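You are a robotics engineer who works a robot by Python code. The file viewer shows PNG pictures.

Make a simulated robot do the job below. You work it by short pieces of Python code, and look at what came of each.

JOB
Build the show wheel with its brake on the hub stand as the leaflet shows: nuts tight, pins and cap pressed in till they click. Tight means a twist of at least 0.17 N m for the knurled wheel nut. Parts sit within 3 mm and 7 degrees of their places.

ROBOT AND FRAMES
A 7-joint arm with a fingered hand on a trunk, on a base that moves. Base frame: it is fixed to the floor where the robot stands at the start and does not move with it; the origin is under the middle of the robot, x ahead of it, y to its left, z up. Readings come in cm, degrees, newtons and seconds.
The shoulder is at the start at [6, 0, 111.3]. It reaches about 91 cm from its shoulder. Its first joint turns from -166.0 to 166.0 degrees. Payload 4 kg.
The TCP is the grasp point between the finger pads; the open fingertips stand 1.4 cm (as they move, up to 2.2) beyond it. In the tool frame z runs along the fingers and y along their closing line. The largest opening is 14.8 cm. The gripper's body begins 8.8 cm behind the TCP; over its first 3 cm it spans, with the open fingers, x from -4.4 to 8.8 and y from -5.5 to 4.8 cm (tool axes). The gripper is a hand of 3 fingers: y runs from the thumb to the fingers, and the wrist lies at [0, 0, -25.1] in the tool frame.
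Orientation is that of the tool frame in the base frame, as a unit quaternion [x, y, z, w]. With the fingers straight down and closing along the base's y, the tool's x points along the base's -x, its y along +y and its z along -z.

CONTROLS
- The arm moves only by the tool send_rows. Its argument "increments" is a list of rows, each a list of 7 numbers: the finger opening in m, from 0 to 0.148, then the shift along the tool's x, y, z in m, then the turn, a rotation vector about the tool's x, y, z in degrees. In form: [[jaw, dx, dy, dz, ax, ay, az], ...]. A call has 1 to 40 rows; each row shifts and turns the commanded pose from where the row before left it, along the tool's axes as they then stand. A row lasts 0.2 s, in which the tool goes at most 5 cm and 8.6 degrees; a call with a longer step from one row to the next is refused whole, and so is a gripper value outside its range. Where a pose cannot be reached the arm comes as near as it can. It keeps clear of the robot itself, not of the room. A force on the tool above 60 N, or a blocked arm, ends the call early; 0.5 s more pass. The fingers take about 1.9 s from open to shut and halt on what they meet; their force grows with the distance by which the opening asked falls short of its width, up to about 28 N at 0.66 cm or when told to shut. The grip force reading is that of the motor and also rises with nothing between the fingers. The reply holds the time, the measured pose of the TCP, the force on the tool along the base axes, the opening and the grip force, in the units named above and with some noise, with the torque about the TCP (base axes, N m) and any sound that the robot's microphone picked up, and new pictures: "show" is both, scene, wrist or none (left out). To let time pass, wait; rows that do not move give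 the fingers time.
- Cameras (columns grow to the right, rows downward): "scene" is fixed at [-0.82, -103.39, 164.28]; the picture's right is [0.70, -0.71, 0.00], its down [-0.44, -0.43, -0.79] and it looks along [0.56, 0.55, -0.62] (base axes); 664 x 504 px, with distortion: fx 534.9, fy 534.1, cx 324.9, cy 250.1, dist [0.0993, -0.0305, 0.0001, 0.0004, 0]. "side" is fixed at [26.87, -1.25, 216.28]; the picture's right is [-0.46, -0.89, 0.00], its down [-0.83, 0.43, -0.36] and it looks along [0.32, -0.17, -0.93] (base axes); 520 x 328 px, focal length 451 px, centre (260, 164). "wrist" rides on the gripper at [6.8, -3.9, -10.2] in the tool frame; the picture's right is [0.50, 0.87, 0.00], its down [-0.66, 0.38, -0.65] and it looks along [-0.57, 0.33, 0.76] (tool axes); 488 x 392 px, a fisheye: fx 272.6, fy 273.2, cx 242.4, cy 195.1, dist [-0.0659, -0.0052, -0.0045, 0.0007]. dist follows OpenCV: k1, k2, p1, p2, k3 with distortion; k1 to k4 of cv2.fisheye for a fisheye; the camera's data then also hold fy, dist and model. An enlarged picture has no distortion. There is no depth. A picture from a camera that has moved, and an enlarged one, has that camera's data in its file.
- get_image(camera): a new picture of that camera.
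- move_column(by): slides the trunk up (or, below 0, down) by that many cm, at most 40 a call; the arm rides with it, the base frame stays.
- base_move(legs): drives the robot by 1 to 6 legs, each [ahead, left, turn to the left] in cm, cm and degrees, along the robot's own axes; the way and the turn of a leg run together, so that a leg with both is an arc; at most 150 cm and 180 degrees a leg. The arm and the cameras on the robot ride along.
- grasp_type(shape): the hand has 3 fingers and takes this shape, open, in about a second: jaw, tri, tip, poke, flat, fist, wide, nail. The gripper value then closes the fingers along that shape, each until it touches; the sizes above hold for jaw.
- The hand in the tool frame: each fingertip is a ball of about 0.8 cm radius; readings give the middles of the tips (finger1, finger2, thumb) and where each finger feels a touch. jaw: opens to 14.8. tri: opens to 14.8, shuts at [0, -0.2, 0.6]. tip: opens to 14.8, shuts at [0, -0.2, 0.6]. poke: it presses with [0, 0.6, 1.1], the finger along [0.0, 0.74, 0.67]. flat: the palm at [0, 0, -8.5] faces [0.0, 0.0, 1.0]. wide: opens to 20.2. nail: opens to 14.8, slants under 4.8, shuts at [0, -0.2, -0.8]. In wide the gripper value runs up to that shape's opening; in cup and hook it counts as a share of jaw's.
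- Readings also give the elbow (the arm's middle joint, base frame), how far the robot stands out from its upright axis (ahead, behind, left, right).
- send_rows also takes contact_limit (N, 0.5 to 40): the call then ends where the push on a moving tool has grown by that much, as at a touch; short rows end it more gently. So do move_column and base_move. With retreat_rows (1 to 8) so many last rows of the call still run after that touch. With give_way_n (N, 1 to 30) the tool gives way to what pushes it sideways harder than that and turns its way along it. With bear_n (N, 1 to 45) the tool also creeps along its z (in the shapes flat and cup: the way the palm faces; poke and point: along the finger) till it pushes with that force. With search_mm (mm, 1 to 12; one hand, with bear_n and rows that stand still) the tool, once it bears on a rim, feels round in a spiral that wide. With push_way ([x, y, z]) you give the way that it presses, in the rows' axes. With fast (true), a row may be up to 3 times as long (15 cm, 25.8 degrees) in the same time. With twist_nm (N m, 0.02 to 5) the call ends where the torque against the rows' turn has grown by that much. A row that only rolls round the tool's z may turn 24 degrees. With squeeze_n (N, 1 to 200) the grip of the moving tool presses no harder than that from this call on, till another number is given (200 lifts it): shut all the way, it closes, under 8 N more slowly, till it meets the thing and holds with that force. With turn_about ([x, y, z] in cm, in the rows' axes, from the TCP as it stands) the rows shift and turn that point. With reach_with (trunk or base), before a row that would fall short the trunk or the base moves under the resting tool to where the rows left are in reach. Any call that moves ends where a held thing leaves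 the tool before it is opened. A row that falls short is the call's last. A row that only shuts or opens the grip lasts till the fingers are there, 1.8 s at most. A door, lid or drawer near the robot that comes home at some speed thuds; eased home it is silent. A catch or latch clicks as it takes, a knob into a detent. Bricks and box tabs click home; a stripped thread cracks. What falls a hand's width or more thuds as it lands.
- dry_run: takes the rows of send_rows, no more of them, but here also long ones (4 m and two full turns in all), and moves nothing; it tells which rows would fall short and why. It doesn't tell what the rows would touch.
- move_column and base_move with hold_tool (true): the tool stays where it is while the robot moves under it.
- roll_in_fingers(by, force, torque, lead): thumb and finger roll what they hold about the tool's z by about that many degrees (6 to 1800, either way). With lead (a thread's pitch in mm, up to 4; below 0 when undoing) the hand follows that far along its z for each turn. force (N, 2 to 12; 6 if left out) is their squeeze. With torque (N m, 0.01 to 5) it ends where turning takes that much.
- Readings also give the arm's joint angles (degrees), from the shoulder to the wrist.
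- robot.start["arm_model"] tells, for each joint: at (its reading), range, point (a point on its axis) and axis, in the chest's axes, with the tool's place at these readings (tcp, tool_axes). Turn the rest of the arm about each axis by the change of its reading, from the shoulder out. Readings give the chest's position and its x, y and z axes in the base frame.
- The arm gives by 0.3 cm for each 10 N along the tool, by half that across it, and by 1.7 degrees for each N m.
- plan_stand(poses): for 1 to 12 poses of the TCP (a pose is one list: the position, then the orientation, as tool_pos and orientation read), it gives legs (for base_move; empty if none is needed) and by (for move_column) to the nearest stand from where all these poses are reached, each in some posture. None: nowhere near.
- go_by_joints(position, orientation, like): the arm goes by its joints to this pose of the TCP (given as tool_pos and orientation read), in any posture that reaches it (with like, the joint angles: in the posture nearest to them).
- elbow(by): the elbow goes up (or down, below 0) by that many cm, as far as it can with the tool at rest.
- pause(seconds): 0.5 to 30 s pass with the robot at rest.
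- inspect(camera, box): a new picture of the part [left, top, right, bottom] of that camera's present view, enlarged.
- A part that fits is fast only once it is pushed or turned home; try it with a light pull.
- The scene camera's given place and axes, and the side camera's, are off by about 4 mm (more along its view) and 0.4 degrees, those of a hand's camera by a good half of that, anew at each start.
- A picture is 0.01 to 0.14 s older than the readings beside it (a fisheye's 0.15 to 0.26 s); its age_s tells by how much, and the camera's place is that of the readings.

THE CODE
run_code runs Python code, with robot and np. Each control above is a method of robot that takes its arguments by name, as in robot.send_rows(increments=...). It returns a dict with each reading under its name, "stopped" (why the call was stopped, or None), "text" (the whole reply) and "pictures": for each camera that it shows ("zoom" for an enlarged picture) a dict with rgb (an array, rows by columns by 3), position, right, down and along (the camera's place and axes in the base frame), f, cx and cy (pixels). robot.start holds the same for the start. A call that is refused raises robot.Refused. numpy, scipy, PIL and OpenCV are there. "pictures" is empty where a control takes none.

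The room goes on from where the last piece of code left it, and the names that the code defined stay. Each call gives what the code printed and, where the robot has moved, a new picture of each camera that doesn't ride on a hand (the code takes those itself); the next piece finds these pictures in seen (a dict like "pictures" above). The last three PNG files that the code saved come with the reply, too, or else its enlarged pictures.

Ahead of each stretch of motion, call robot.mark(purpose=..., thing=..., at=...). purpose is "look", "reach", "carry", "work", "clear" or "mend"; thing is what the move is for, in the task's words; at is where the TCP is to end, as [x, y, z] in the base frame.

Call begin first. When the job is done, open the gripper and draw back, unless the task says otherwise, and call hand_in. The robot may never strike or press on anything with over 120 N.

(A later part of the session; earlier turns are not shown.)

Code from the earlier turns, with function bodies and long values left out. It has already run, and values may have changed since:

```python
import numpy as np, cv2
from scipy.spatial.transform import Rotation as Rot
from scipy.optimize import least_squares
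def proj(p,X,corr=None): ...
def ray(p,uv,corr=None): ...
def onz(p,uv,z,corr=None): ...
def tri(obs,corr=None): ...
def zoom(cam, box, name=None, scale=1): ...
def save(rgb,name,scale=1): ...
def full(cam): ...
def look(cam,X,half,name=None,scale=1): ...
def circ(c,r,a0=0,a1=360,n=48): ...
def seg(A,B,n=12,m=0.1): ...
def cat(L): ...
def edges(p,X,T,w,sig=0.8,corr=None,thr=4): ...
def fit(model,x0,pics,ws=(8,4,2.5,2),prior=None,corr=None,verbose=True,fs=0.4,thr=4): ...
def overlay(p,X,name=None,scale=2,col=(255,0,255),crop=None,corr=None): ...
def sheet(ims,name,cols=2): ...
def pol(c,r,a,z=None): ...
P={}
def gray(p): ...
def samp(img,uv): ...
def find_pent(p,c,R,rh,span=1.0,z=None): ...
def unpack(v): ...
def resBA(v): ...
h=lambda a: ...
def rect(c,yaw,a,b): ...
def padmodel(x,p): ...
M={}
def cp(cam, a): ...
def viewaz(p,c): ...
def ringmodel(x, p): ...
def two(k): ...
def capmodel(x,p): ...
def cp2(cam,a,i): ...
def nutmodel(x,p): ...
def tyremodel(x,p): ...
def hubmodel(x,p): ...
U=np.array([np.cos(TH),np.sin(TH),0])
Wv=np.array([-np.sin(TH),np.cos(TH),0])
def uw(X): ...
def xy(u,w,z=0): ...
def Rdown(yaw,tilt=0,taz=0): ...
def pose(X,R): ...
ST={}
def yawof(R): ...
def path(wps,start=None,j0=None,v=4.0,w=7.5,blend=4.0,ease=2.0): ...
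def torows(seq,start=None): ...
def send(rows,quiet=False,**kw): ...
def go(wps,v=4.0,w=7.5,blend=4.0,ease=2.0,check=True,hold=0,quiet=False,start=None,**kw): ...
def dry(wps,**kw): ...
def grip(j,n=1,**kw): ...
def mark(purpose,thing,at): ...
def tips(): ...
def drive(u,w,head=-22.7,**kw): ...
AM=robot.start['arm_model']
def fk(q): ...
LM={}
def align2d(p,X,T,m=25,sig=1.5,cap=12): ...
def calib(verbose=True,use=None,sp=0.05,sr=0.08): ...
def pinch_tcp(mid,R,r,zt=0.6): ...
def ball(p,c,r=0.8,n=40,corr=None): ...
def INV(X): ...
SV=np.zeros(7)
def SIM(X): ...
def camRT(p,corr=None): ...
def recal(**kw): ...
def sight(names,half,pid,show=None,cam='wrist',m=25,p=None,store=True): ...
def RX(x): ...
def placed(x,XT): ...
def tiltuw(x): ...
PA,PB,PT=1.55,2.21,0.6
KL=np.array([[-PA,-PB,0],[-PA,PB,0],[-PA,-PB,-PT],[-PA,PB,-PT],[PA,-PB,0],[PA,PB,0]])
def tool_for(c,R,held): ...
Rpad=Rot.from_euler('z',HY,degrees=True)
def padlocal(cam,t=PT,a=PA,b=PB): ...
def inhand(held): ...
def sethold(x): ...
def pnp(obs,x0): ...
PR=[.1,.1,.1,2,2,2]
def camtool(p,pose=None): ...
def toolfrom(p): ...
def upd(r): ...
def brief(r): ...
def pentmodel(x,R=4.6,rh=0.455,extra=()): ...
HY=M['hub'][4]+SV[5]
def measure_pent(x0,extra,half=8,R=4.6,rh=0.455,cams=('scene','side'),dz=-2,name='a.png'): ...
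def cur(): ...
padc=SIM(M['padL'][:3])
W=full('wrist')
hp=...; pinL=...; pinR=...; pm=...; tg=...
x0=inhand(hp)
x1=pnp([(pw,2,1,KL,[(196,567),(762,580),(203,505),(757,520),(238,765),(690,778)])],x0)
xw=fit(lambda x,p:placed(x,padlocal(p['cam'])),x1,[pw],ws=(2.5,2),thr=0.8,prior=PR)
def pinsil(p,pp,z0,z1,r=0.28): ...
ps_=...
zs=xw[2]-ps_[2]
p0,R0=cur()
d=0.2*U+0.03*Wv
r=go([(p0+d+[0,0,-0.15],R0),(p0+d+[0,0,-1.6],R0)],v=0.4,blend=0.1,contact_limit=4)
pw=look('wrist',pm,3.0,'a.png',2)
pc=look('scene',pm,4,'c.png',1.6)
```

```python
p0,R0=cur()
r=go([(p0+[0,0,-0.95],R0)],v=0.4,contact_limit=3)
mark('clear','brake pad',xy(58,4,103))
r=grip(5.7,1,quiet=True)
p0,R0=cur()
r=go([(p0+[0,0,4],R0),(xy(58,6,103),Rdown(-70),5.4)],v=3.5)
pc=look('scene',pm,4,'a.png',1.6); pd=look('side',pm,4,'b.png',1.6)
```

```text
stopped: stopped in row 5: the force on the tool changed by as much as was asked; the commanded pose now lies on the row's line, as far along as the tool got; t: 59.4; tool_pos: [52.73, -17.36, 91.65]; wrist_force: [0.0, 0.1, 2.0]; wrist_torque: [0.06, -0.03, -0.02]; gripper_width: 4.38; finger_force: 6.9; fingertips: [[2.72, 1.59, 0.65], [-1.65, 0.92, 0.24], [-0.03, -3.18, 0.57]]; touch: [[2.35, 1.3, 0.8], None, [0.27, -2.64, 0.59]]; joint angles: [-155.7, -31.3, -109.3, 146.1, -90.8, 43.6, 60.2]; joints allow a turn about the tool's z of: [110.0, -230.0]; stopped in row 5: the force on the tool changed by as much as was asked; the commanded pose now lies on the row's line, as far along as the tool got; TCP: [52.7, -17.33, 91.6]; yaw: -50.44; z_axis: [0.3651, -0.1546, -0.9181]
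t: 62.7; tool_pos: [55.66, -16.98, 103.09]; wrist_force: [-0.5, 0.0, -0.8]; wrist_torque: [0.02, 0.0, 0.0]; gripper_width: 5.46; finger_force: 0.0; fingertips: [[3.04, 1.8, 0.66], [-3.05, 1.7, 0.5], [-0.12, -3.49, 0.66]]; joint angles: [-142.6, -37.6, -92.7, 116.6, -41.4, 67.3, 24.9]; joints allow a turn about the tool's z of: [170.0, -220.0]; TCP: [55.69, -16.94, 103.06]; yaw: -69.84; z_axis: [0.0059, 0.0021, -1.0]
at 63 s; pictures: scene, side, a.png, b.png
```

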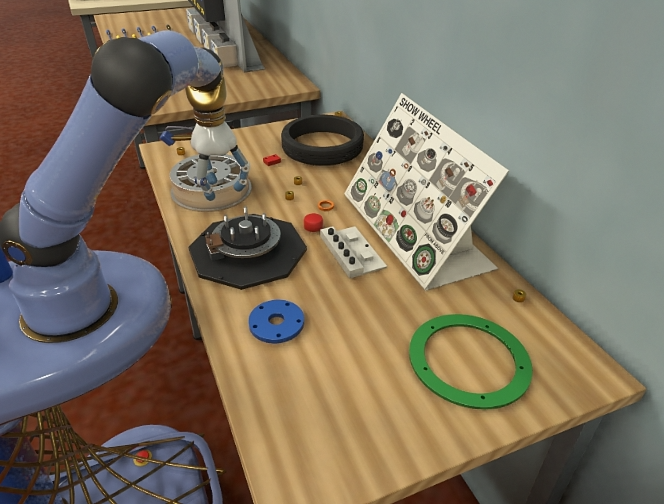

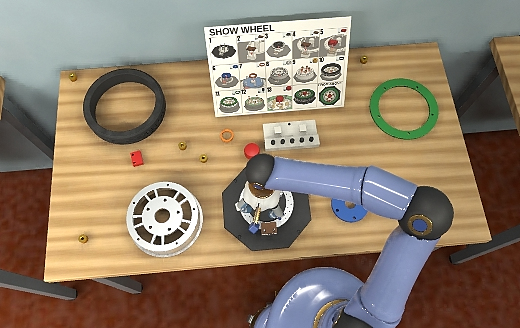

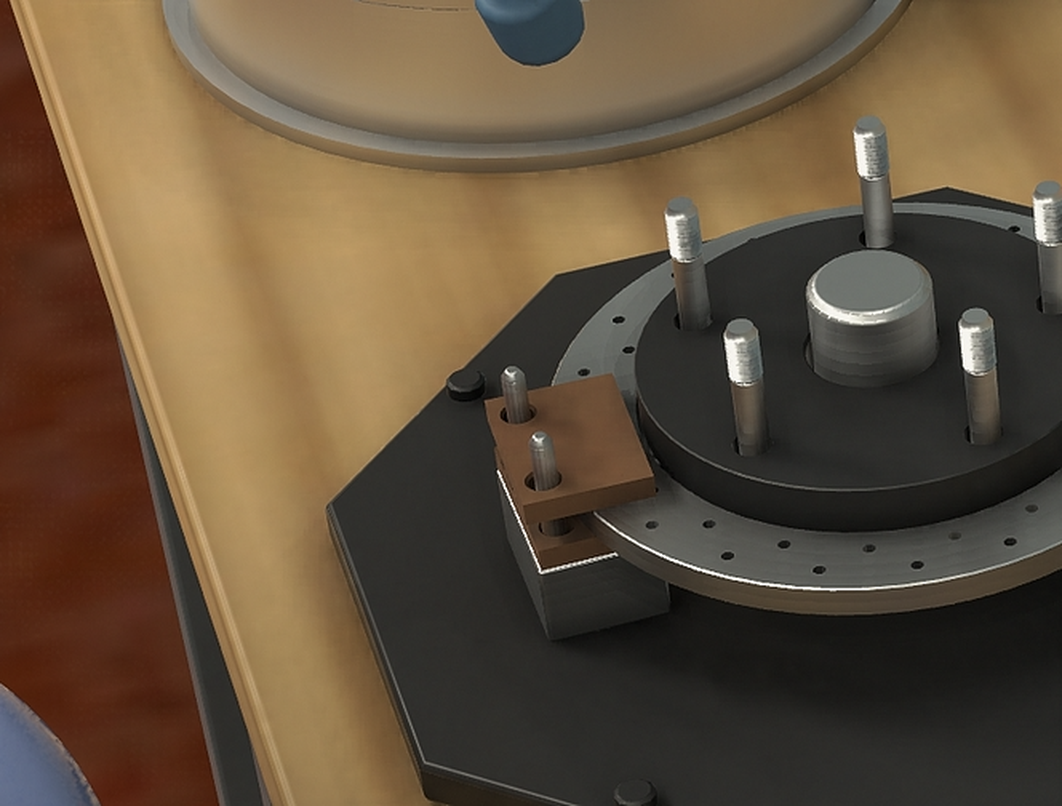

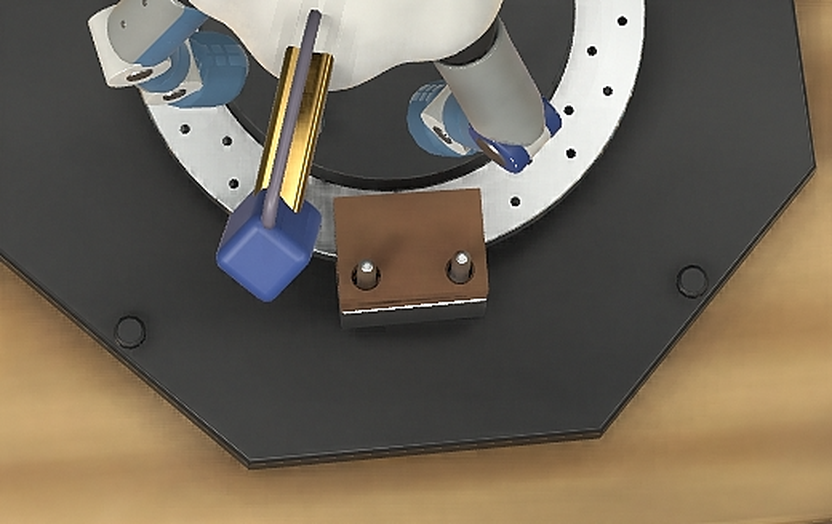

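```python
def ik(X,R,q0,base=None,wq=0.02):
    if base is None: ch=np.array(ST['chest position']); hd=ST['robot x, y, heading'][2]
    else: ch=xy(base[0],base[1],base[3] if len(base)>3 else 111.4); hd=base[2]
    B=Rot.from_euler('z',hd,degrees=True); Xl=B.inv().apply(np.array(X)-ch); Rl=B.inv()*R
    lo,hi=np.array(AM['range']).T
    def f(q):
        p,Rr,_=fk(q); return np.r_[p-Xl,np.degrees((Rr*Rl.inv()).as_rotvec())*0.5,(q-q0)*wq*0.1]
    s=least_squares(f,np.clip(q0,lo+1,hi-1),bounds=(lo,hi)); pts=B.apply(fk(s.x)[2])+ch
    return s.x.round(1),round(float(np.linalg.norm(s.fun[:6])),2),pts[3].round(1)
mark('reach','caliper',xy(59.3,33.2,103))
r=drive(20.4,15)
cc=SIM(M['cal'][:3]); cy=M['cal'][3]+SV[5]; Rc=Rot.from_euler('z',cy,degrees=True)
Rg=Rdown(cy); gc=cc+Rc.apply([0,-0.34,0]); print(cc,cy)
for z in (101,87): print(ik([gc[0],gc[1],z],Rg,np.array([-10,60,20,50,0,80,10.])))
```

```text
t: 65.2; tool_pos: [67.64, 8.3, 102.98]; wrist_force: [0.0, 0.3, -0.5]; wrist_torque: [-0.01, -0.01, -0.03]; gripper_width: 5.46; finger_force: 0.0; fingertips: [[3.04, 1.8, 0.66], [-3.05, 1.7, 0.5], [-0.12, -3.49, 0.66]]; joint angles: [-142.6, -37.6, -92.7, 116.7, -41.5, 67.3, 24.9]; TCP: [67.64, 8.31, 102.99]; yaw: -69.88; z_axis: [0.0064, -0.0001, -1.0]
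base u,w [20.25 15.65] chest [25.02, 6.65, 111.25]
[91.23   8.294 86.55 ] -101.1731164362031
(array([-20.8,  50.7,  13.5,  53.3, -10.7,  77. ,  20. ]), 0.0, array([ 58.9,   4. , 129.9]))
(array([-21.4,  59.6,  11. ,  61.4, -10.9,  59.9,  20.7]), 0.0, array([ 61.4,   4.1, 125.2]))
at 65 s; pictures: scene, side
```

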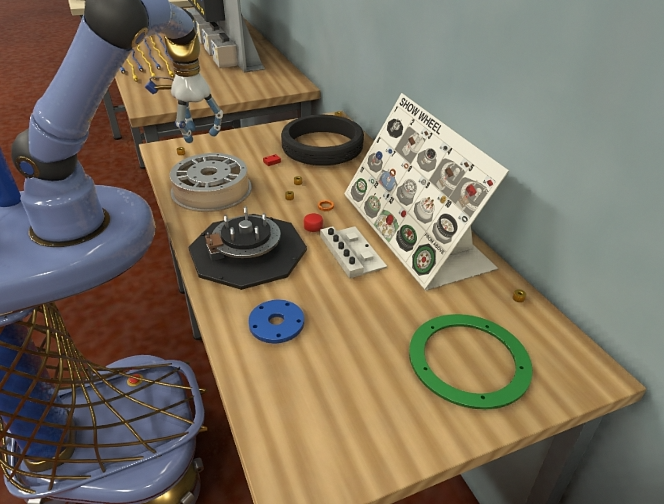

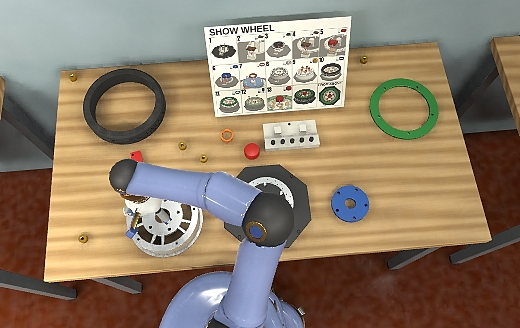

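```python
dry([(gc+[0,0,8],Rg),(gc+[0,0,0.2],Rg)])
dry([(SIM(M['rim'][:3])+[0,0,0],Rdown(-60))])
dry([(SIM(M['nutC'][:3])+[0,0,10],Rdown(-60)),(SIM(M['nutC'][:3]),Rdown(-60))])
# what a straight joint-space way to the other posture would do to the tool
q0=np.array(ST['joint angles']); q1=ik([gc[0],gc[1],101],Rg,np.array([-10,60,20,50,0,80,10.]))[0]
B=Rot.from_euler('z',-22.7,degrees=True)
for f in np.linspace(0,1,9):
    p,R,pts=fk(q0+(q1-q0)*f); X=B.apply(p)+ST['chest position']; print(round(f,2),uw(X).round(1),X[2].round(1),(B*R).apply([0,0,1]).round(2))
```

```text
11 would fall short: row 6, 7, 8, 9 (row 6: joint 1 at its end (1 is at the shoulder); short by 2.3 cm and 3.0 degrees; another posture of the arm reaches the last pose; with reach_with the robot looks for a place from which the rows are in reach)
fingertips at the last pose, as now bent (base frame): [[93.2, 11.0, 86.1], [92.0, 5.0, 86.2], [87.4, 9.1, 86.1]]
5 every row is in reach
fingertips at the last pose, as now bent (base frame): [[69.1, 11.7, 90.5], [72.1, 6.4, 90.6], [66.0, 6.4, 90.5]]
11 would fall short: row 4, 5, 6, 7, 8, 9, 10 (row 4: joint 1 at its end (1 is at the shoulder); short by 1.7 cm and 1.0 degrees; another posture of the arm reaches the last pose; with reach_with the robot looks for a place from which the rows are in reach)
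fingertips at the last pose, as now bent (base frame): [[75.1, 35.2, 86.2], [78.1, 29.9, 86.3], [72.0, 29.9, 86.2]]
0.0 [59.3 33.9] 103.0 [ 0.01  0.   -1.  ]
0.12 [63.9 33. ] 113.7 [ 0.23 -0.06 -0.97]
0.25 [65.5 33.4] 122.5 [ 0.39 -0.17 -0.91]
0.38 [66.  36.2] 127.3 [ 0.45 -0.27 -0.85]
0.5 [67.3 40.2] 127.4 [ 0.45 -0.35 -0.82]
0.62 [70.  43.9] 123.2 [ 0.38 -0.38 -0.84]
0.75 [73.6 45.7] 116.1 [ 0.26 -0.34 -0.9 ]
0.88 [77.2 45.3] 108.0 [ 0.12 -0.22 -0.97]
1.0 [80.5 43.1] 101.0 [-0. -0. -1.]
at 65 s; pictures: scene, side
```

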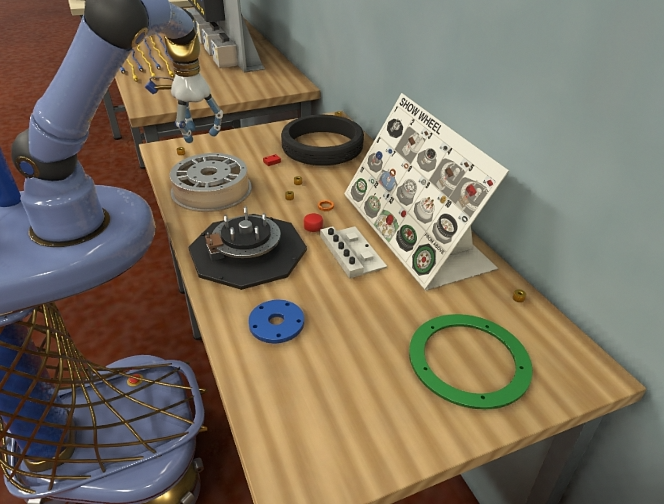

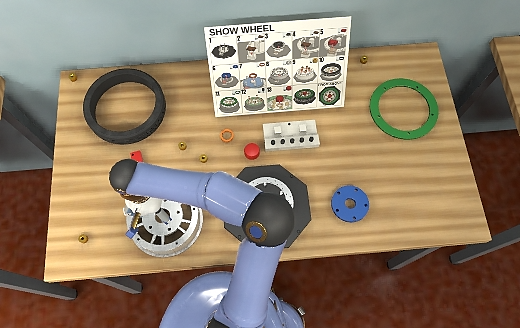

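```python
hov=np.array([gc[0],gc[1],98.0]); q1=ik(hov,Rg,np.array([-10,60,20,50,0,80,10.]))[0]
mark('reach','caliper',hov)
try:
    r=upd(robot.go_by_joints(position=[float(a) for a in hov],orientation=[float(a) for a in Rg.as_quat()],like=[float(a) for a in q1])); brief(r)
except robot.Refused as e: print('refused',e)
```

```text
t: 68.7; tool_pos: [90.83, 8.38, 97.94]; wrist_force: [0.2, -0.7, 0.6]; wrist_torque: [-0.02, -0.02, 0.0]; gripper_width: 5.46; finger_force: 0.0; fingertips: [[3.04, 1.8, 0.66], [-3.05, 1.7, 0.5], [-0.12, -3.49, 0.66]]; joint angles: [-21.1, 52.4, 11.9, 55.4, -9.7, 73.3, 19.6]; TCP: [90.87, 8.41, 97.98]; yaw: -101.12; z_axis: [-0.0041, 0.0013, -1.0]
at 69 s; pictures: scene, side
```

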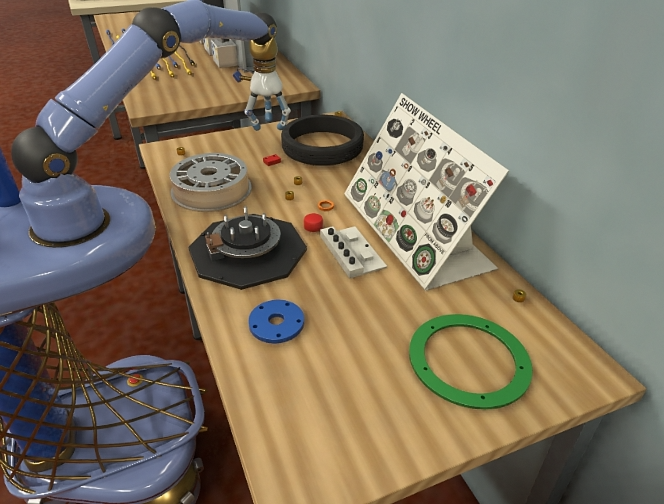

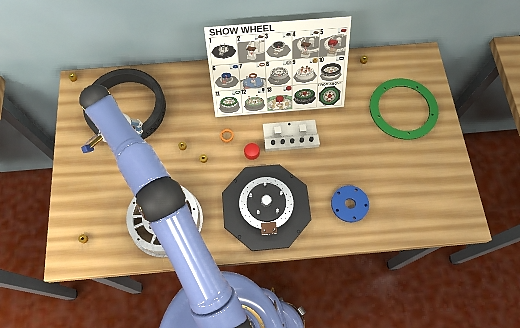

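```python
mark('reach','caliper',[gc[0],gc[1],86.6])
r=go([([gc[0],gc[1],88.8],Rg,5.0)],v=3,hold=2)
ims=[sight(['cal0','cal1'],3,7,show=1.5,m=30)]; sheet(ims,'a.png',1); W=full('wrist'); save(W['rgb'],'b.png',2)
print(toolfrom(W)[0],gc)
```

```text
t: 70.4; tool_pos: [90.84, 8.4, 88.84]; wrist_force: [-0.2, 0.8, -0.5]; mean force: [-0.23, 0.04, -0.39]; wrist_torque: [0.0, -0.01, -0.03]; gripper_width: 4.97; finger_force: 0.1; fingertips: [[2.93, 1.72, 0.53], [-2.76, 1.71, 0.63], [-0.05, -3.31, 0.63]]; joint angles: [-21.4, 58.2, 10.7, 60.8, -10.4, 61.5, 20.4]; joints allow a turn about the tool's z of: [170.0, -210.0]; TCP: [90.98, 8.42, 88.89]; yaw: -101.1; z_axis: [0.0061, 0.0002, -1.0]
cal0 [ 0.128 -0.071] r0.359 e0.18  | cal1 [ 0.1  -0.05] r0.359 e0.19 
[91.124  8.446 88.949] [90.896  8.36  86.55 ]
at 70 s; pictures: scene, side, a.png, b.png
```

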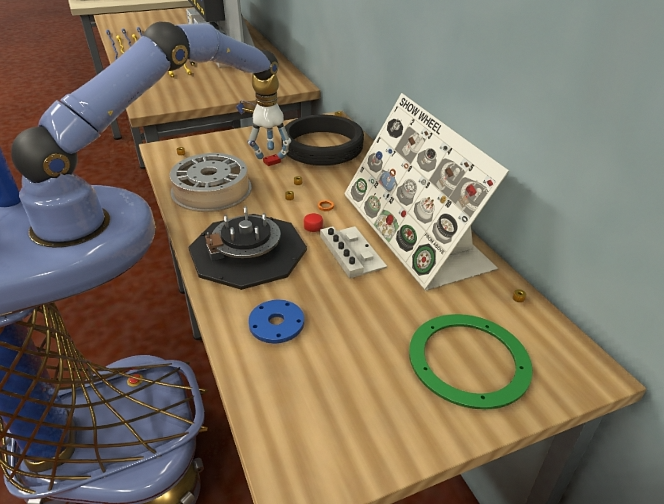

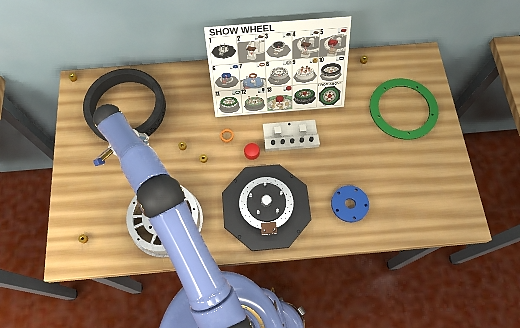

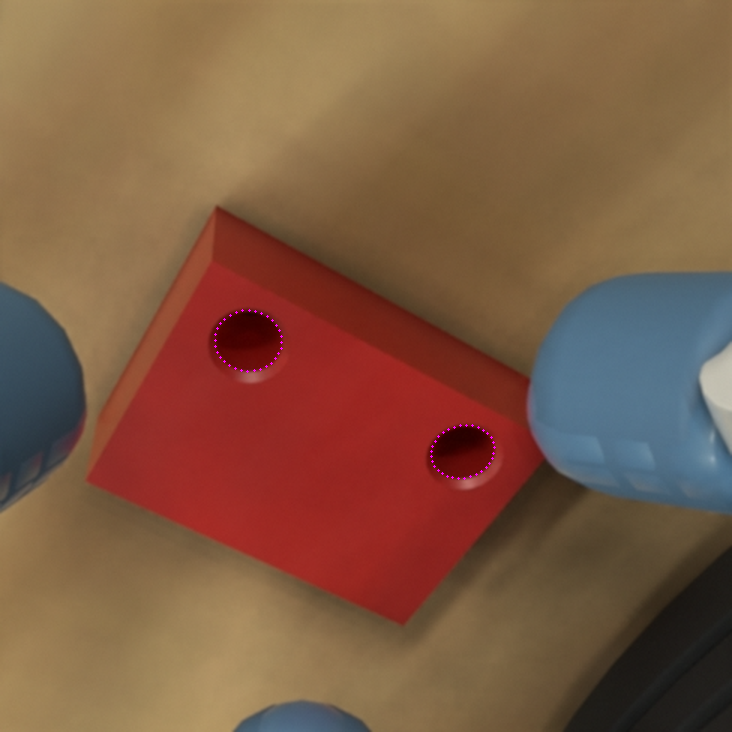

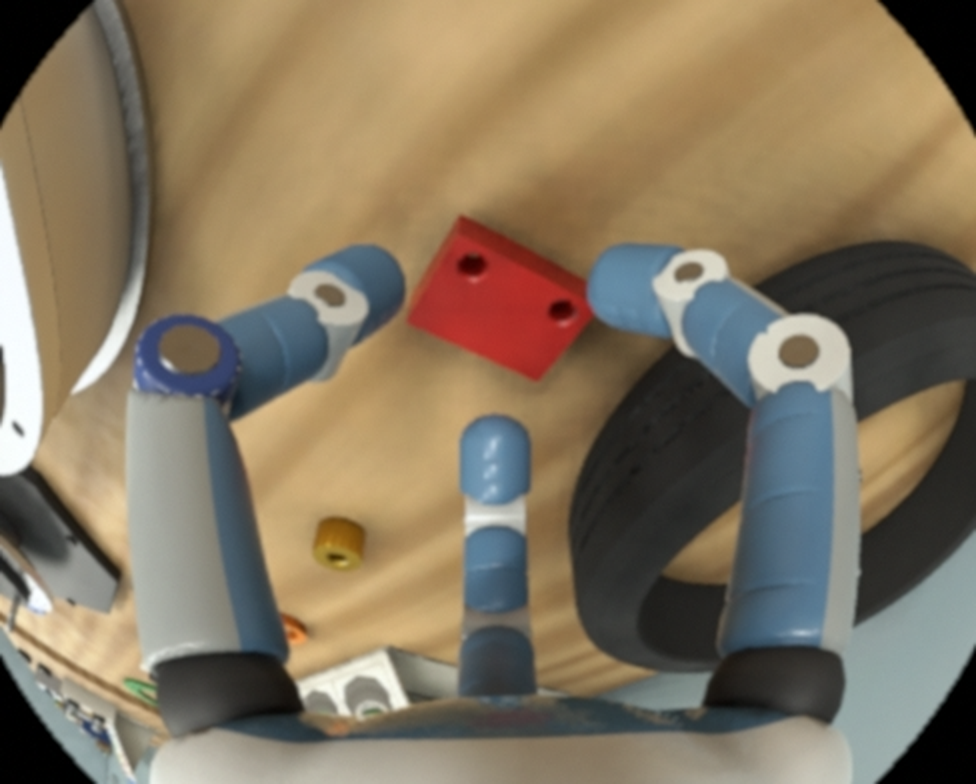

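```python
p0,R0=cur()
r=go([([p0[0]-0.08,p0[1]-0.11,86.58],Rg)],v=0.6,contact_limit=3)
r=grip(0,2,squeeze_n=12)
W=full('wrist'); save(W['rgb'],'b.png',2); pw=look('wrist',cc,3,'a.png',2)
```

```text
t: 71.9; tool_pos: [90.85, 8.12, 86.52]; wrist_force: [-0.4, 0.1, 0.0]; wrist_torque: [0.01, 0.0, 0.01]; gripper_width: 4.97; finger_force: 0.1; fingertips: [[2.93, 1.72, 0.53], [-2.76, 1.71, 0.63], [-0.05, -3.31, 0.63]]; joint angles: [-21.5, 60.3, 10.3, 60.6, -10.7, 60.0, 20.4]; joints allow a turn about the tool's z of: [170.0, -210.0]; TCP: [90.95, 8.18, 86.57]; yaw: -101.1; z_axis: [-0.0019, -0.0065, -1.0]
t: 73.6; tool_pos: [90.87, 8.13, 86.52]; wrist_force: [0.2, 0.0, 0.3]; mean force: [-0.14, 0.11, 0.07]; wrist_torque: [-0.01, 0.0, 0.02]; gripper_width: 3.13; finger_force: 11.3; fingertips: [[2.18, 0.96, 0.51], [-1.88, 0.84, 0.33], [0.01, -1.72, 0.24]]; touch: [[1.74, 0.89, 0.56], [-1.31, 0.79, 0.35], [0.03, -1.09, 0.45]]; joint angles: [-21.5, 60.3, 10.3, 60.7, -10.7, 59.9, 20.4]; joints allow a turn about the tool's z of: [170.0, -210.0]; TCP: [90.97, 8.19, 86.57]; yaw: -101.1; z_axis: [-0.0016, -0.0064, -1.0]
at 74 s; pictures: scene, side, b.png, a.png
```

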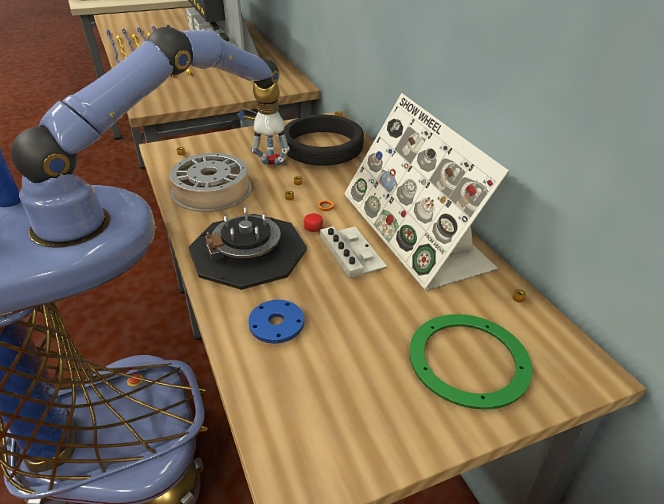

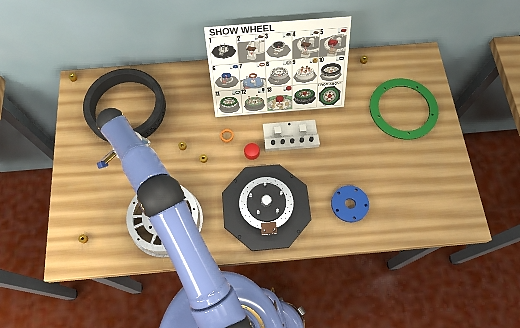

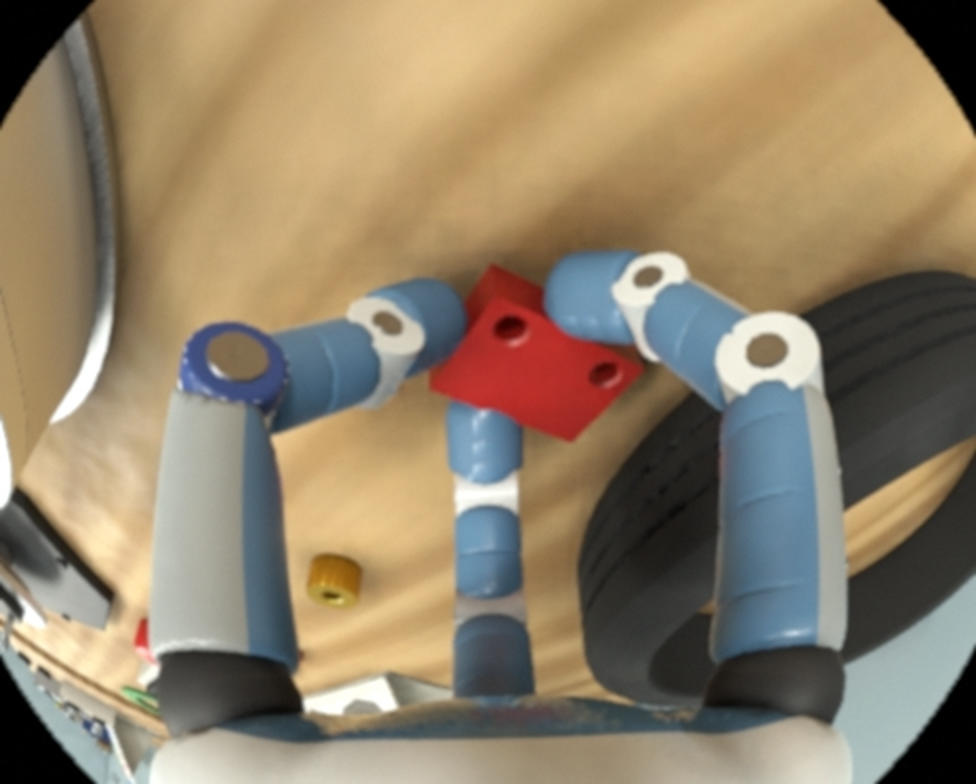

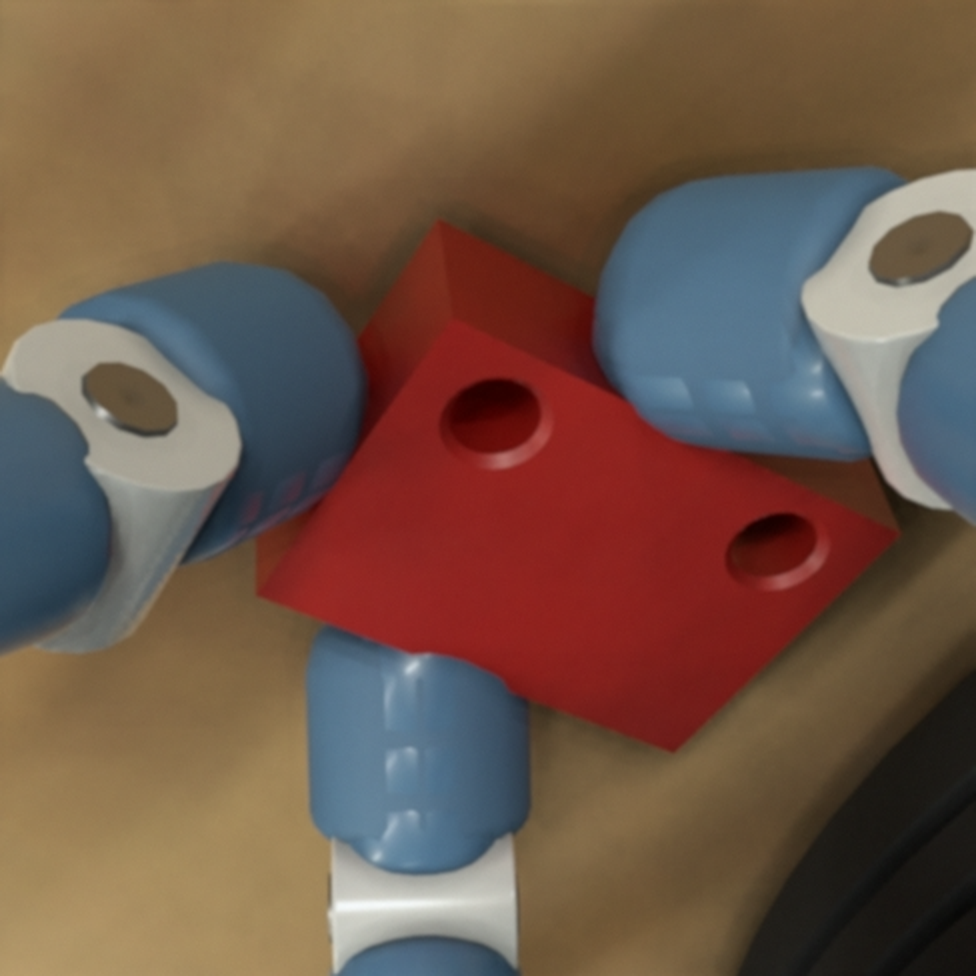

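```python
CT=1.38; CHX=-0.90
def callocal(cam):
    a,b,t=PA,PB,CT
    if cam=='wrist':
        return cat([seg([-a,-b,0],[-a,b,0],20,.05),seg([a,-b,0],[a,b,0],20,.05),seg([-a,-b,0],[a,-b,0],16,.05),seg([-a,b,0],[a,b,0],16,.05),seg([-a,-b,-t],[-a,-0.3*b,-t],8),seg([-a,-b,-t],[-0.3*a,-b,-t],6)])
KC=np.array([[-PA,-PB,0],[-PA,PB,0],[PA,PB,0],[PA,-PB,0],[-PA,-PB,-CT]])
x1=pnp([(pw,2,1,KC,[(452,321),(900,534),(675,752),(257,595),(440,220)])],[*cc,cy,0,0])
xw=fit(lambda x,p:placed(x,callocal('wrist')),x1,[pw],ws=(2.5,2),thr=0.8,prior=PR); print(tiltuw(xw))
held=sethold(xw); print(held[0])
tg,Rt=tool_for(pm+Rpad.apply([-CHX,0,0])+[0,0,CT+0.9],Rpad,held); print(tg,uw(tg),yawof(Rt),Rt.apply([0,0,1]))
p0,R0=cur()
wps=[(p0+[0,0,5],None),(xy(74,32,100),None),(tg+[0,0,6]+3*Wv,Rt),(tg+[0,0,2],Rt),(tg,Rt)]
dry(wps,v=3.5)
```

```text
[  92.209    8.02    86.704 -102.418    1.136    4.431] [ 0.3 -0.3  0.3  0.2 -0.  -0.3 -0.1 -0.2 -0.5  0.6]
[  92.177    8.073   86.772 -102.684    0.741    4.736] [('wrist', 83, 86, 0.15)]
[-4.65 -1.14]
[ 0.118  1.204 -0.207]
[ 51.604 -18.374  93.839] [54.697  2.964] -21.008245090958496 [ 0.033  0.076 -0.997]
21 every row is in reach
fingertips at the last pose, as now bent (base frame): [[49.7, -16.6, 93.3], [53.5, -18.2, 93.4], [50.8, -19.9, 93.2]]
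at 74 s; pictures: scene, side
```

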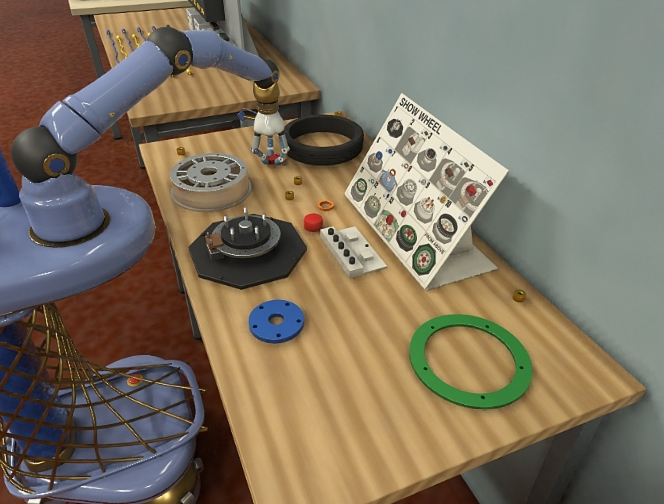

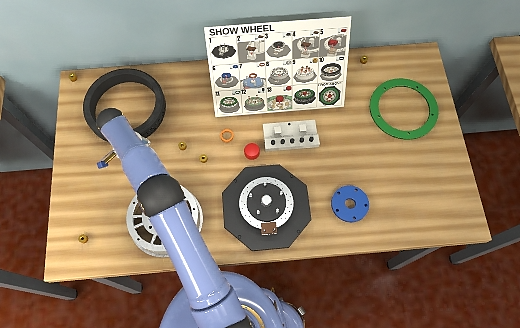

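```python
mark('carry','caliper',tg)
r=go(wps,v=3.2,hold=3)
pw=look('wrist',pm+[0,0,0.8]+0.5*U,3.4,'a.png',2); pc=look('scene',pm+[0,0,0.8],4,'c.png',1.6); pd=look('side',pm+[0,0,0.8],4,'b.png',1.6)
x0=inhand(held); print(x0)
```

```text
t: 79.1; tool_pos: [51.39, -18.25, 93.67]; wrist_force: [-0.5, -0.5, -0.9]; mean force: [-0.15, -0.03, -0.59]; wrist_torque: [-0.01, 0.02, -0.04]; gripper_width: 3.11; finger_force: 12.5; fingertips: [[2.21, 1.05, 0.44], [-1.84, 0.97, 0.45], [-0.08, -1.58, 0.23]]; touch: [[1.51, 1.03, 0.49], [-1.48, 0.86, 0.52], [-0.05, -1.01, 0.39]]; joint angles: [36.8, 12.3, 9.5, 133.7, 4.1, 36.7, -122.4]; joints allow a turn about the tool's z of: [350.0, -120.0]; TCP: [51.4, -18.29, 93.67]; yaw: -21.01; z_axis: [0.0329, 0.0809, -0.9962]
[ 51.711 -17.148  93.98  -22.579   0.253   0.002]
at 79 s; pictures: scene, side, a.png, c.png, b.png
```

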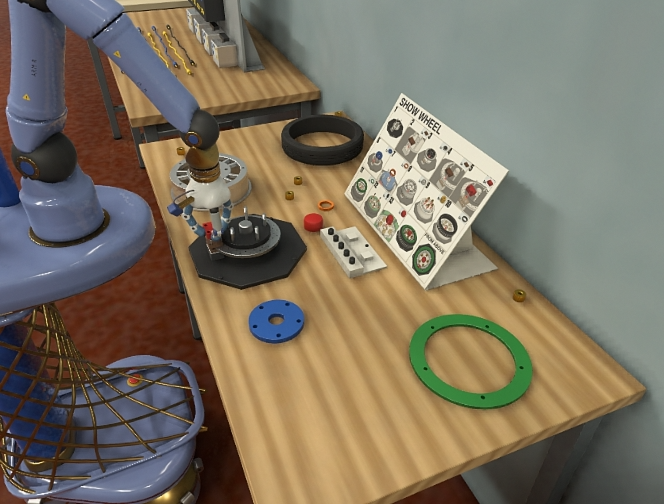

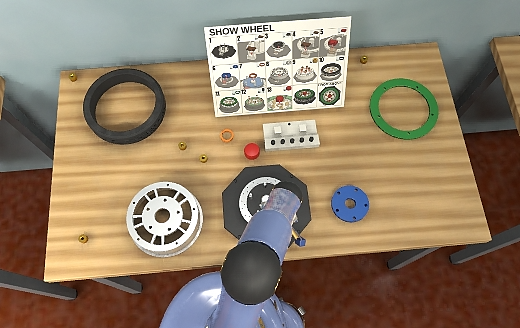

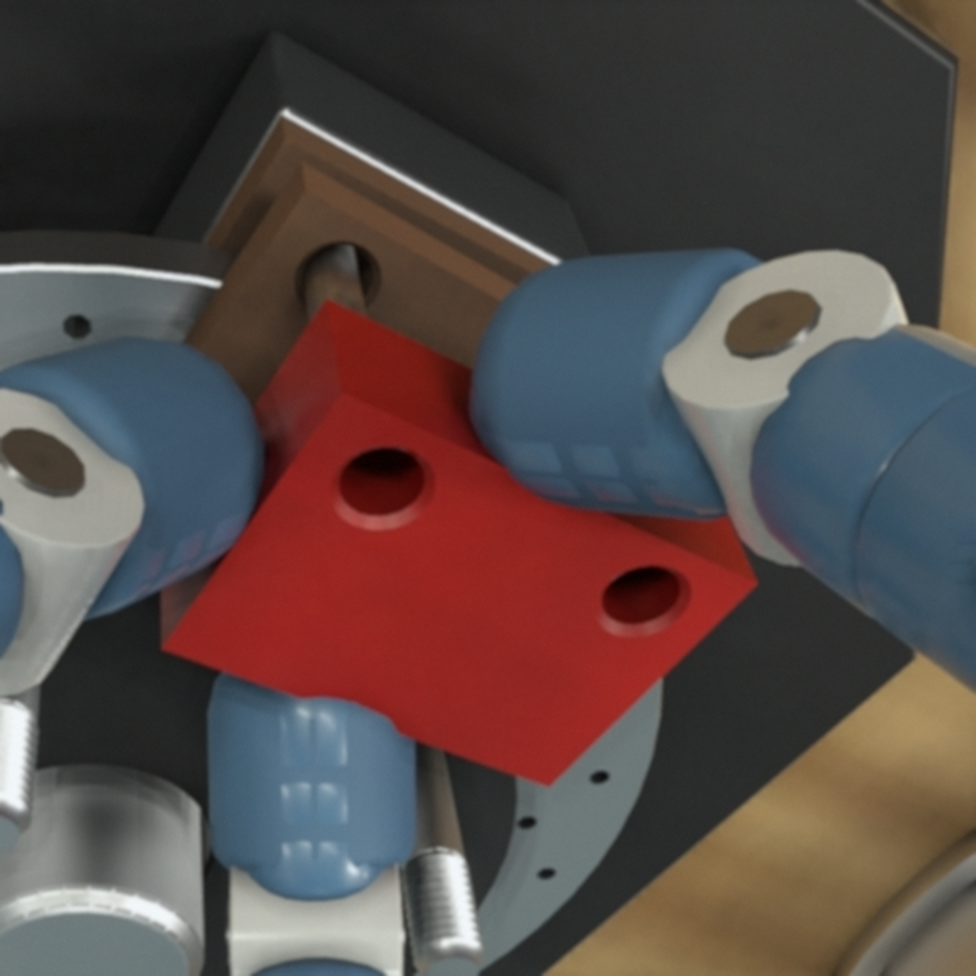

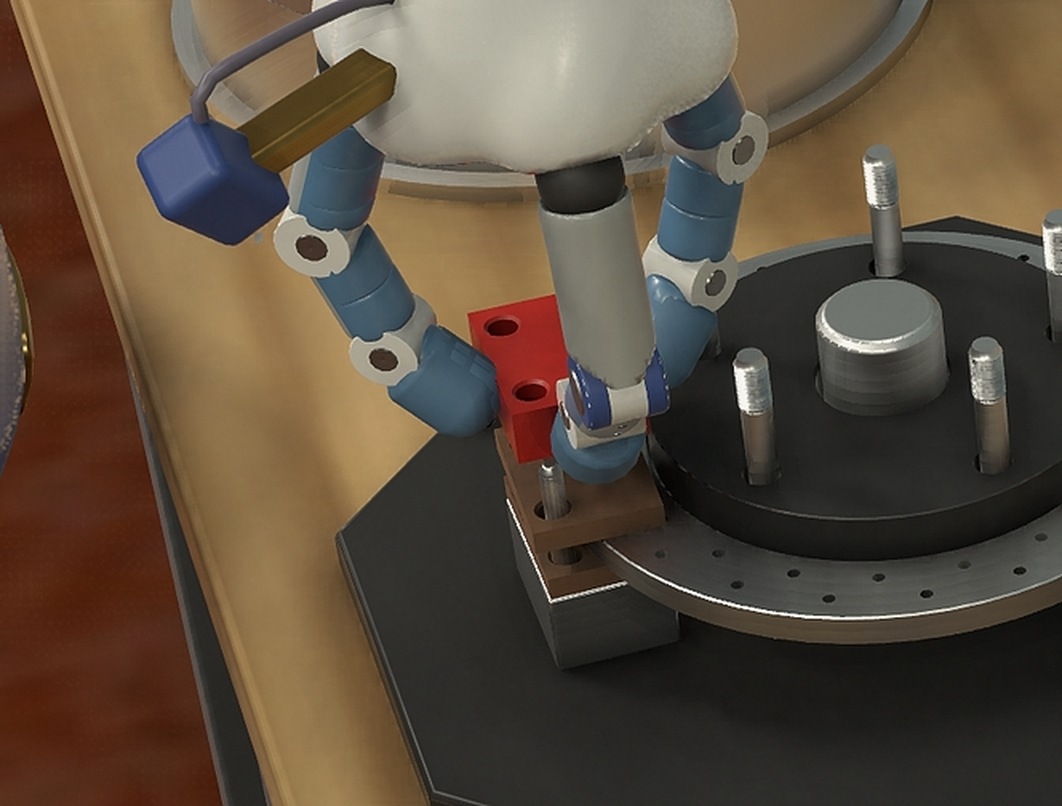

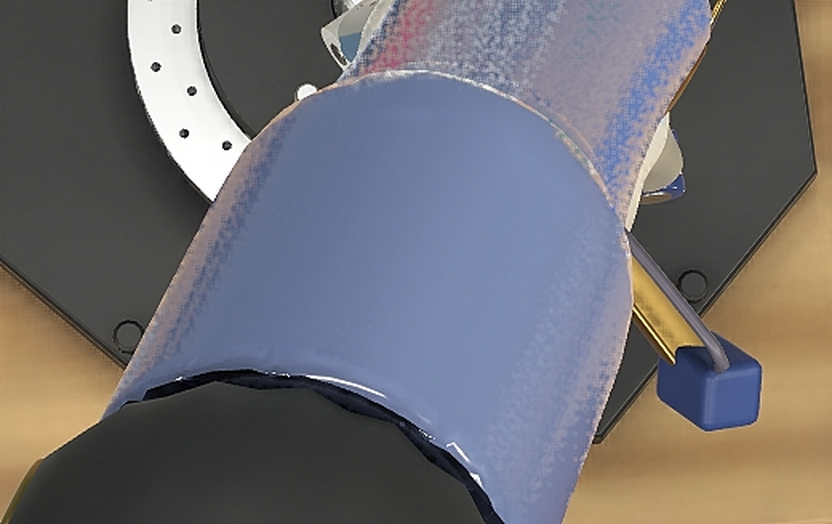

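```python
BNR,e=tri([(P['hub']['scene'],h((321,752))),(P['blk']['side'],h((616,288)))]); print(BNR,e)
BNL,e=tri([(P['hub']['scene'],h((267,625))),(P['blk']['side'],h((434,302)))]); print(BNL,e)
BNRb,e=tri([(P['hub']['scene'],h((334,837))),(P['blk']['side'],h((611,309)))]); print(BNRb,e)
q=lambda a,s:(np.array(a,float)+0.5)/s-0.5
pad2NR=onz(pc,q((534,533),1.6),90.54); print(pad2NR,uw(pad2NR-pm))
Kw=[(345,395),(757,582),(550,787),(163,649),(327,299)]
def res(v):
    x,d=v[:6],v[6:]
    r=[(proj(pw,RX(x).apply(KC)+x[:3]+d)-q(Kw,2)).ravel()]
    r.append((proj(pw,np.array([BNR,pad2NR])+d)-q([(285,113),(303,166)],2)).ravel()*0.5)
    r.append((proj(pw,np.array([np.r_[BNR[:2],BNRb[2]],np.r_[BNL[:2],BNRb[2]]])+d)-q([(275,33),(567,203)],2)).ravel()*0.3)
    L=np.array([[-PA,PB,0],[-PA,-PB,0],[-PA,-PB,-CT],[CHX,1.4,0],[CHX,-1.4,0]])
    r.append((proj(pc,RX(x).apply(L)+x[:3])-q([(467,313),(512,415),(518,463),(502,325),(530,390)],1.6)).ravel()*2)
    r.append(d/0.15)
    return np.concatenate(r)
s=least_squares(res,np.r_[x0,0,0,0]); print(s.x,s.fun.round(1)); xb=s.x[:6]; print(tiltuw(xb))
for sg,pp in ((1,pinL),(-1,pinR)):
    e=xb[:3]+RX(xb).apply([CHX,1.4*sg,-CT])-pp; print(uw(e).round(3),e[2].round(2))
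```

```text
[ 49.682 -18.691  88.527] [0.05062923762464288, 0.05062923762464954]
[ 51.358 -14.698  88.506] [0.00624780131255474, 0.006247801312572463]
[ 49.678 -18.632  86.411] [0.0694899464834388, 0.06948994648343676]
[ 49.664 -18.564  90.54 ] [-0.662 -2.101]
[ 51.856 -17.083  93.982 -22.065  -0.481   0.497  -0.029  -0.096  -0.102] [-0.3 -1.3  0.9  0.7 -0.1 -0.4 -0.4 -0.4  0.5 -0.  -1.2 -2.4  1.   6.7 -0.9 -1.  -0.9 -0.8 -0.3  0.5 -0.8 -0.7  1.4 -0.1  0.2  0.4  1.  -1.2 -0.2 -0.6 -0.7]
[-0.27 -0.64]
[-0.135  0.078] 0.72
[-0.102  0.095] 0.76
at 79 s; pictures: none, as the robot has not moved
```

```python
pad2NR=pad2NR-[0,0,0.6]
s=least_squares(res,np.r_[x0,0,0,0]); print(s.x,s.fun.round(1)); xb=s.x[:6]; print(tiltuw(xb))
E=[xb[:3]+RX(xb).apply([CHX,1.4*sg,-CT])-pp for sg,pp in ((1,pinL),(-1,pinR))]; e=np.mean(E,0); print(uw(e),e[2])
if np.linalg.norm(e[:2])<0.35:
    p0,R0=cur(); d=np.r_[-e[:2],0]
    mark('carry','caliper',p0+d+[0,0,-1.7])
    r=go([(p0+d+[0,0,-0.2],R0),(p0+d+[0,0,-2.1],R0)],v=0.35,blend=0.1,contact_limit=4)
    pw=look('wrist',pm+0.5*U,3.4,'a.png',2); pc=look('scene',pm,4,'c.png',1.6)
```

```text
[ 51.82  -17.13   94.016 -22.047  -0.387   0.554   0.034  -0.042  -0.159] [-0.4 -0.6  0.4  1.1 -0.4 -0.3 -0.2 -0.3  0.5  0.7 -0.2 -1.3  0.8  0.6 -0.4 -0.4 -0.6 -0.4 -0.8  0.7 -1.1 -0.3  1.   0.3 -0.2  0.6  0.7 -0.8  0.2 -0.3 -1.1]
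[-0.36 -0.57]
[-0.135  0.03 ] 0.7762376634888781
stopped: stopped in row 8: the force on the tool changed by as much as was asked; the commanded pose now lies on the row's line, as far along as the tool got; t: 81.2; tool_pos: [51.6, -18.3, 92.14]; wrist_force: [1.1, -0.3, 0.4]; wrist_torque: [-0.01, 0.01, -0.01]; gripper_width: 3.13; finger_force: 12.2; fingertips: [[2.21, 1.05, 0.44], [-1.85, 0.89, 0.32], [-0.08, -1.58, 0.23]]; touch: [[1.68, 1.02, 0.47], [-1.5, 0.76, 0.5], [0.01, -1.02, 0.39]]; joint angles: [36.5, 14.7, 9.5, 134.1, 3.8, 33.8, -122.2]; joints allow a turn about the tool's z of: [350.0, -120.0]; stopped in row 8: the force on the tool changed by as much as was asked; the commanded pose now lies on the row's line, as far along as the tool got; TCP: [51.57, -18.32, 92.18]; yaw: -20.95; z_axis: [0.033, 0.0823, -0.9961]
at 81 s; pictures: scene, side, a.png, c.png
```

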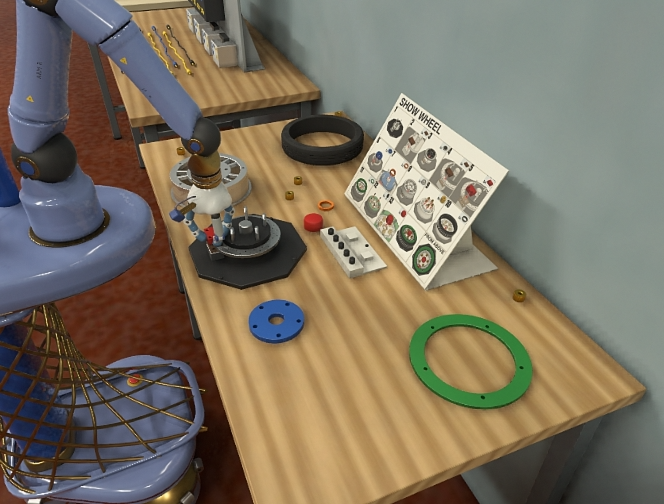

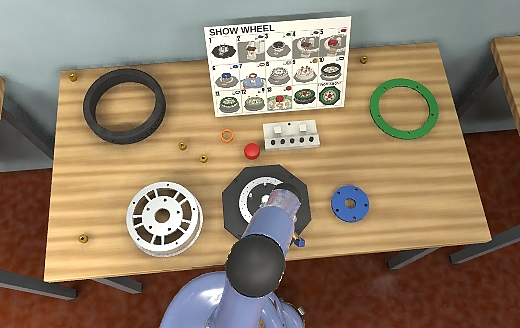

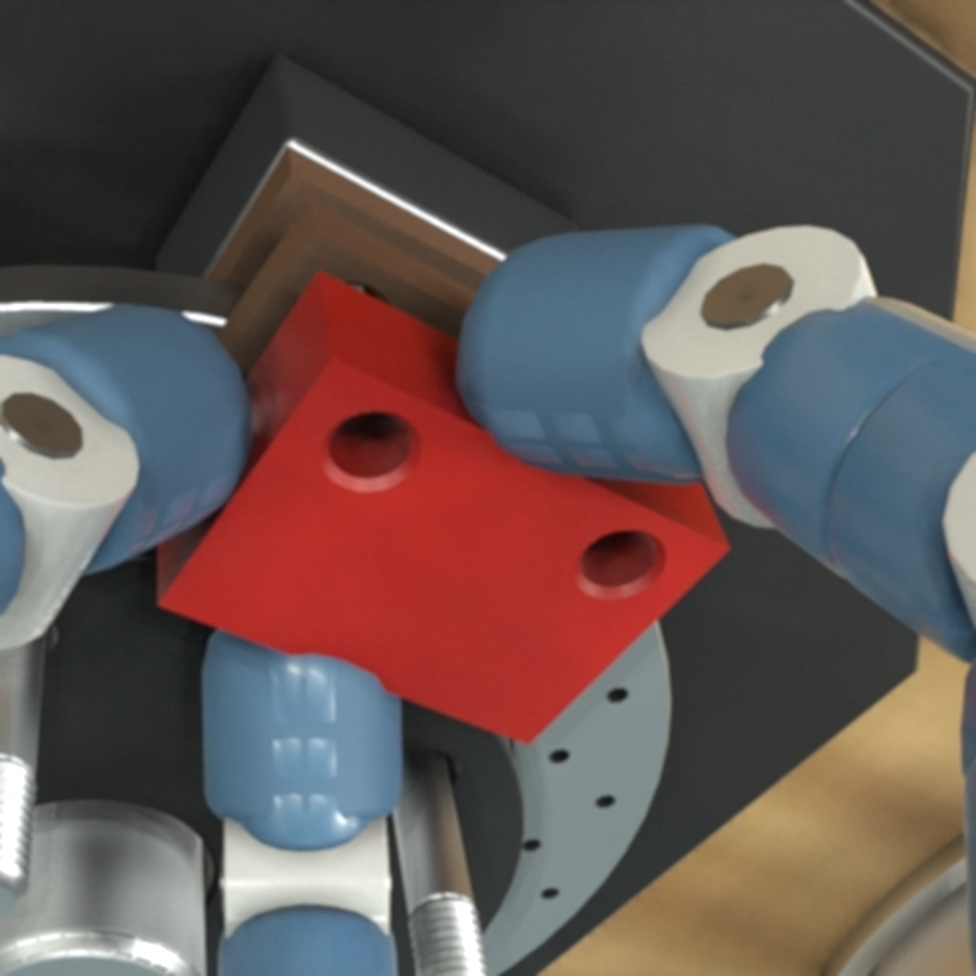

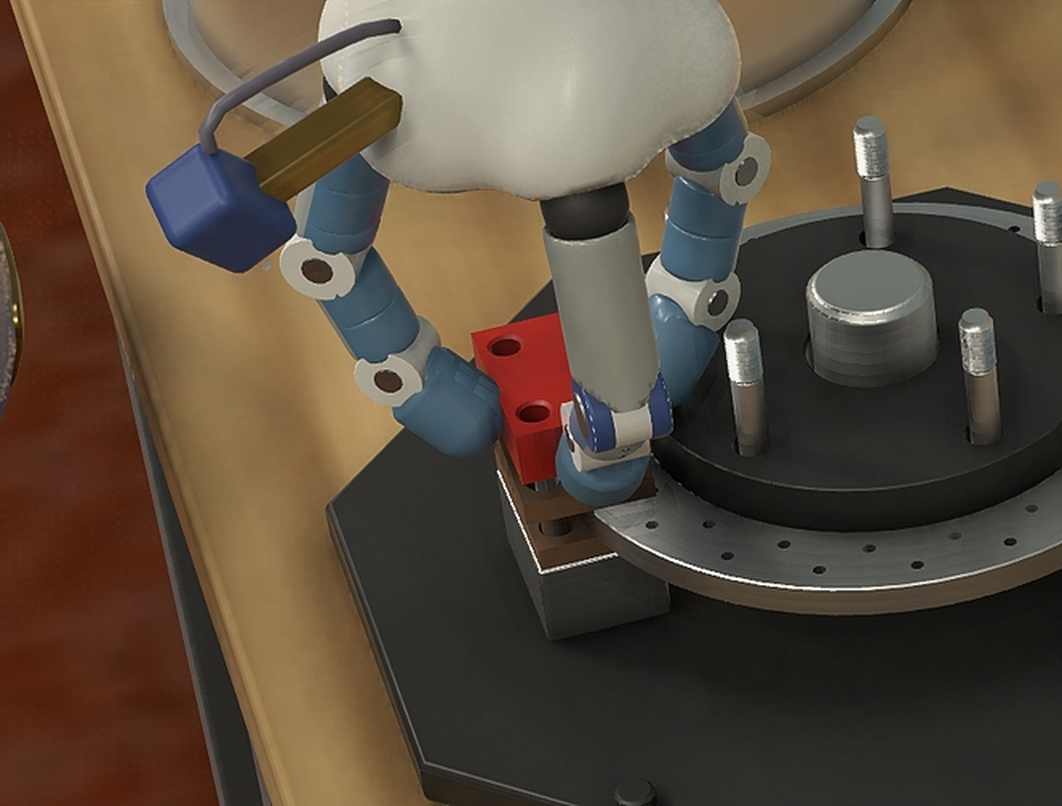

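```python
mark('clear','caliper',cur()[0])
r=grip(4.3,3)
pw=look('wrist',pm+0.5*U,3.4,'a.png',2); pc=look('scene',pm,4,'c.png',1.6)
```

```text
t: 82.8; tool_pos: [51.6, -18.3, 92.13]; wrist_force: [-0.3, 0.2, -0.1]; mean force: [-0.29, 0.0, 0.52]; wrist_torque: [-0.02, 0.0, 0.0]; gripper_width: 4.19; finger_force: 0.1; fingertips: [[2.53, 1.27, 0.47], [-2.41, 1.15, 0.41], [-0.03, -2.23, 0.33]]; joint angles: [36.5, 14.7, 9.5, 134.1, 3.7, 33.8, -122.1]; joints allow a turn about the tool's z of: [350.0, -120.0]; TCP: [51.56, -18.31, 92.18]; yaw: -20.95; z_axis: [0.0326, 0.0825, -0.9961]
at 83 s; pictures: scene, side, a.png, c.png
```

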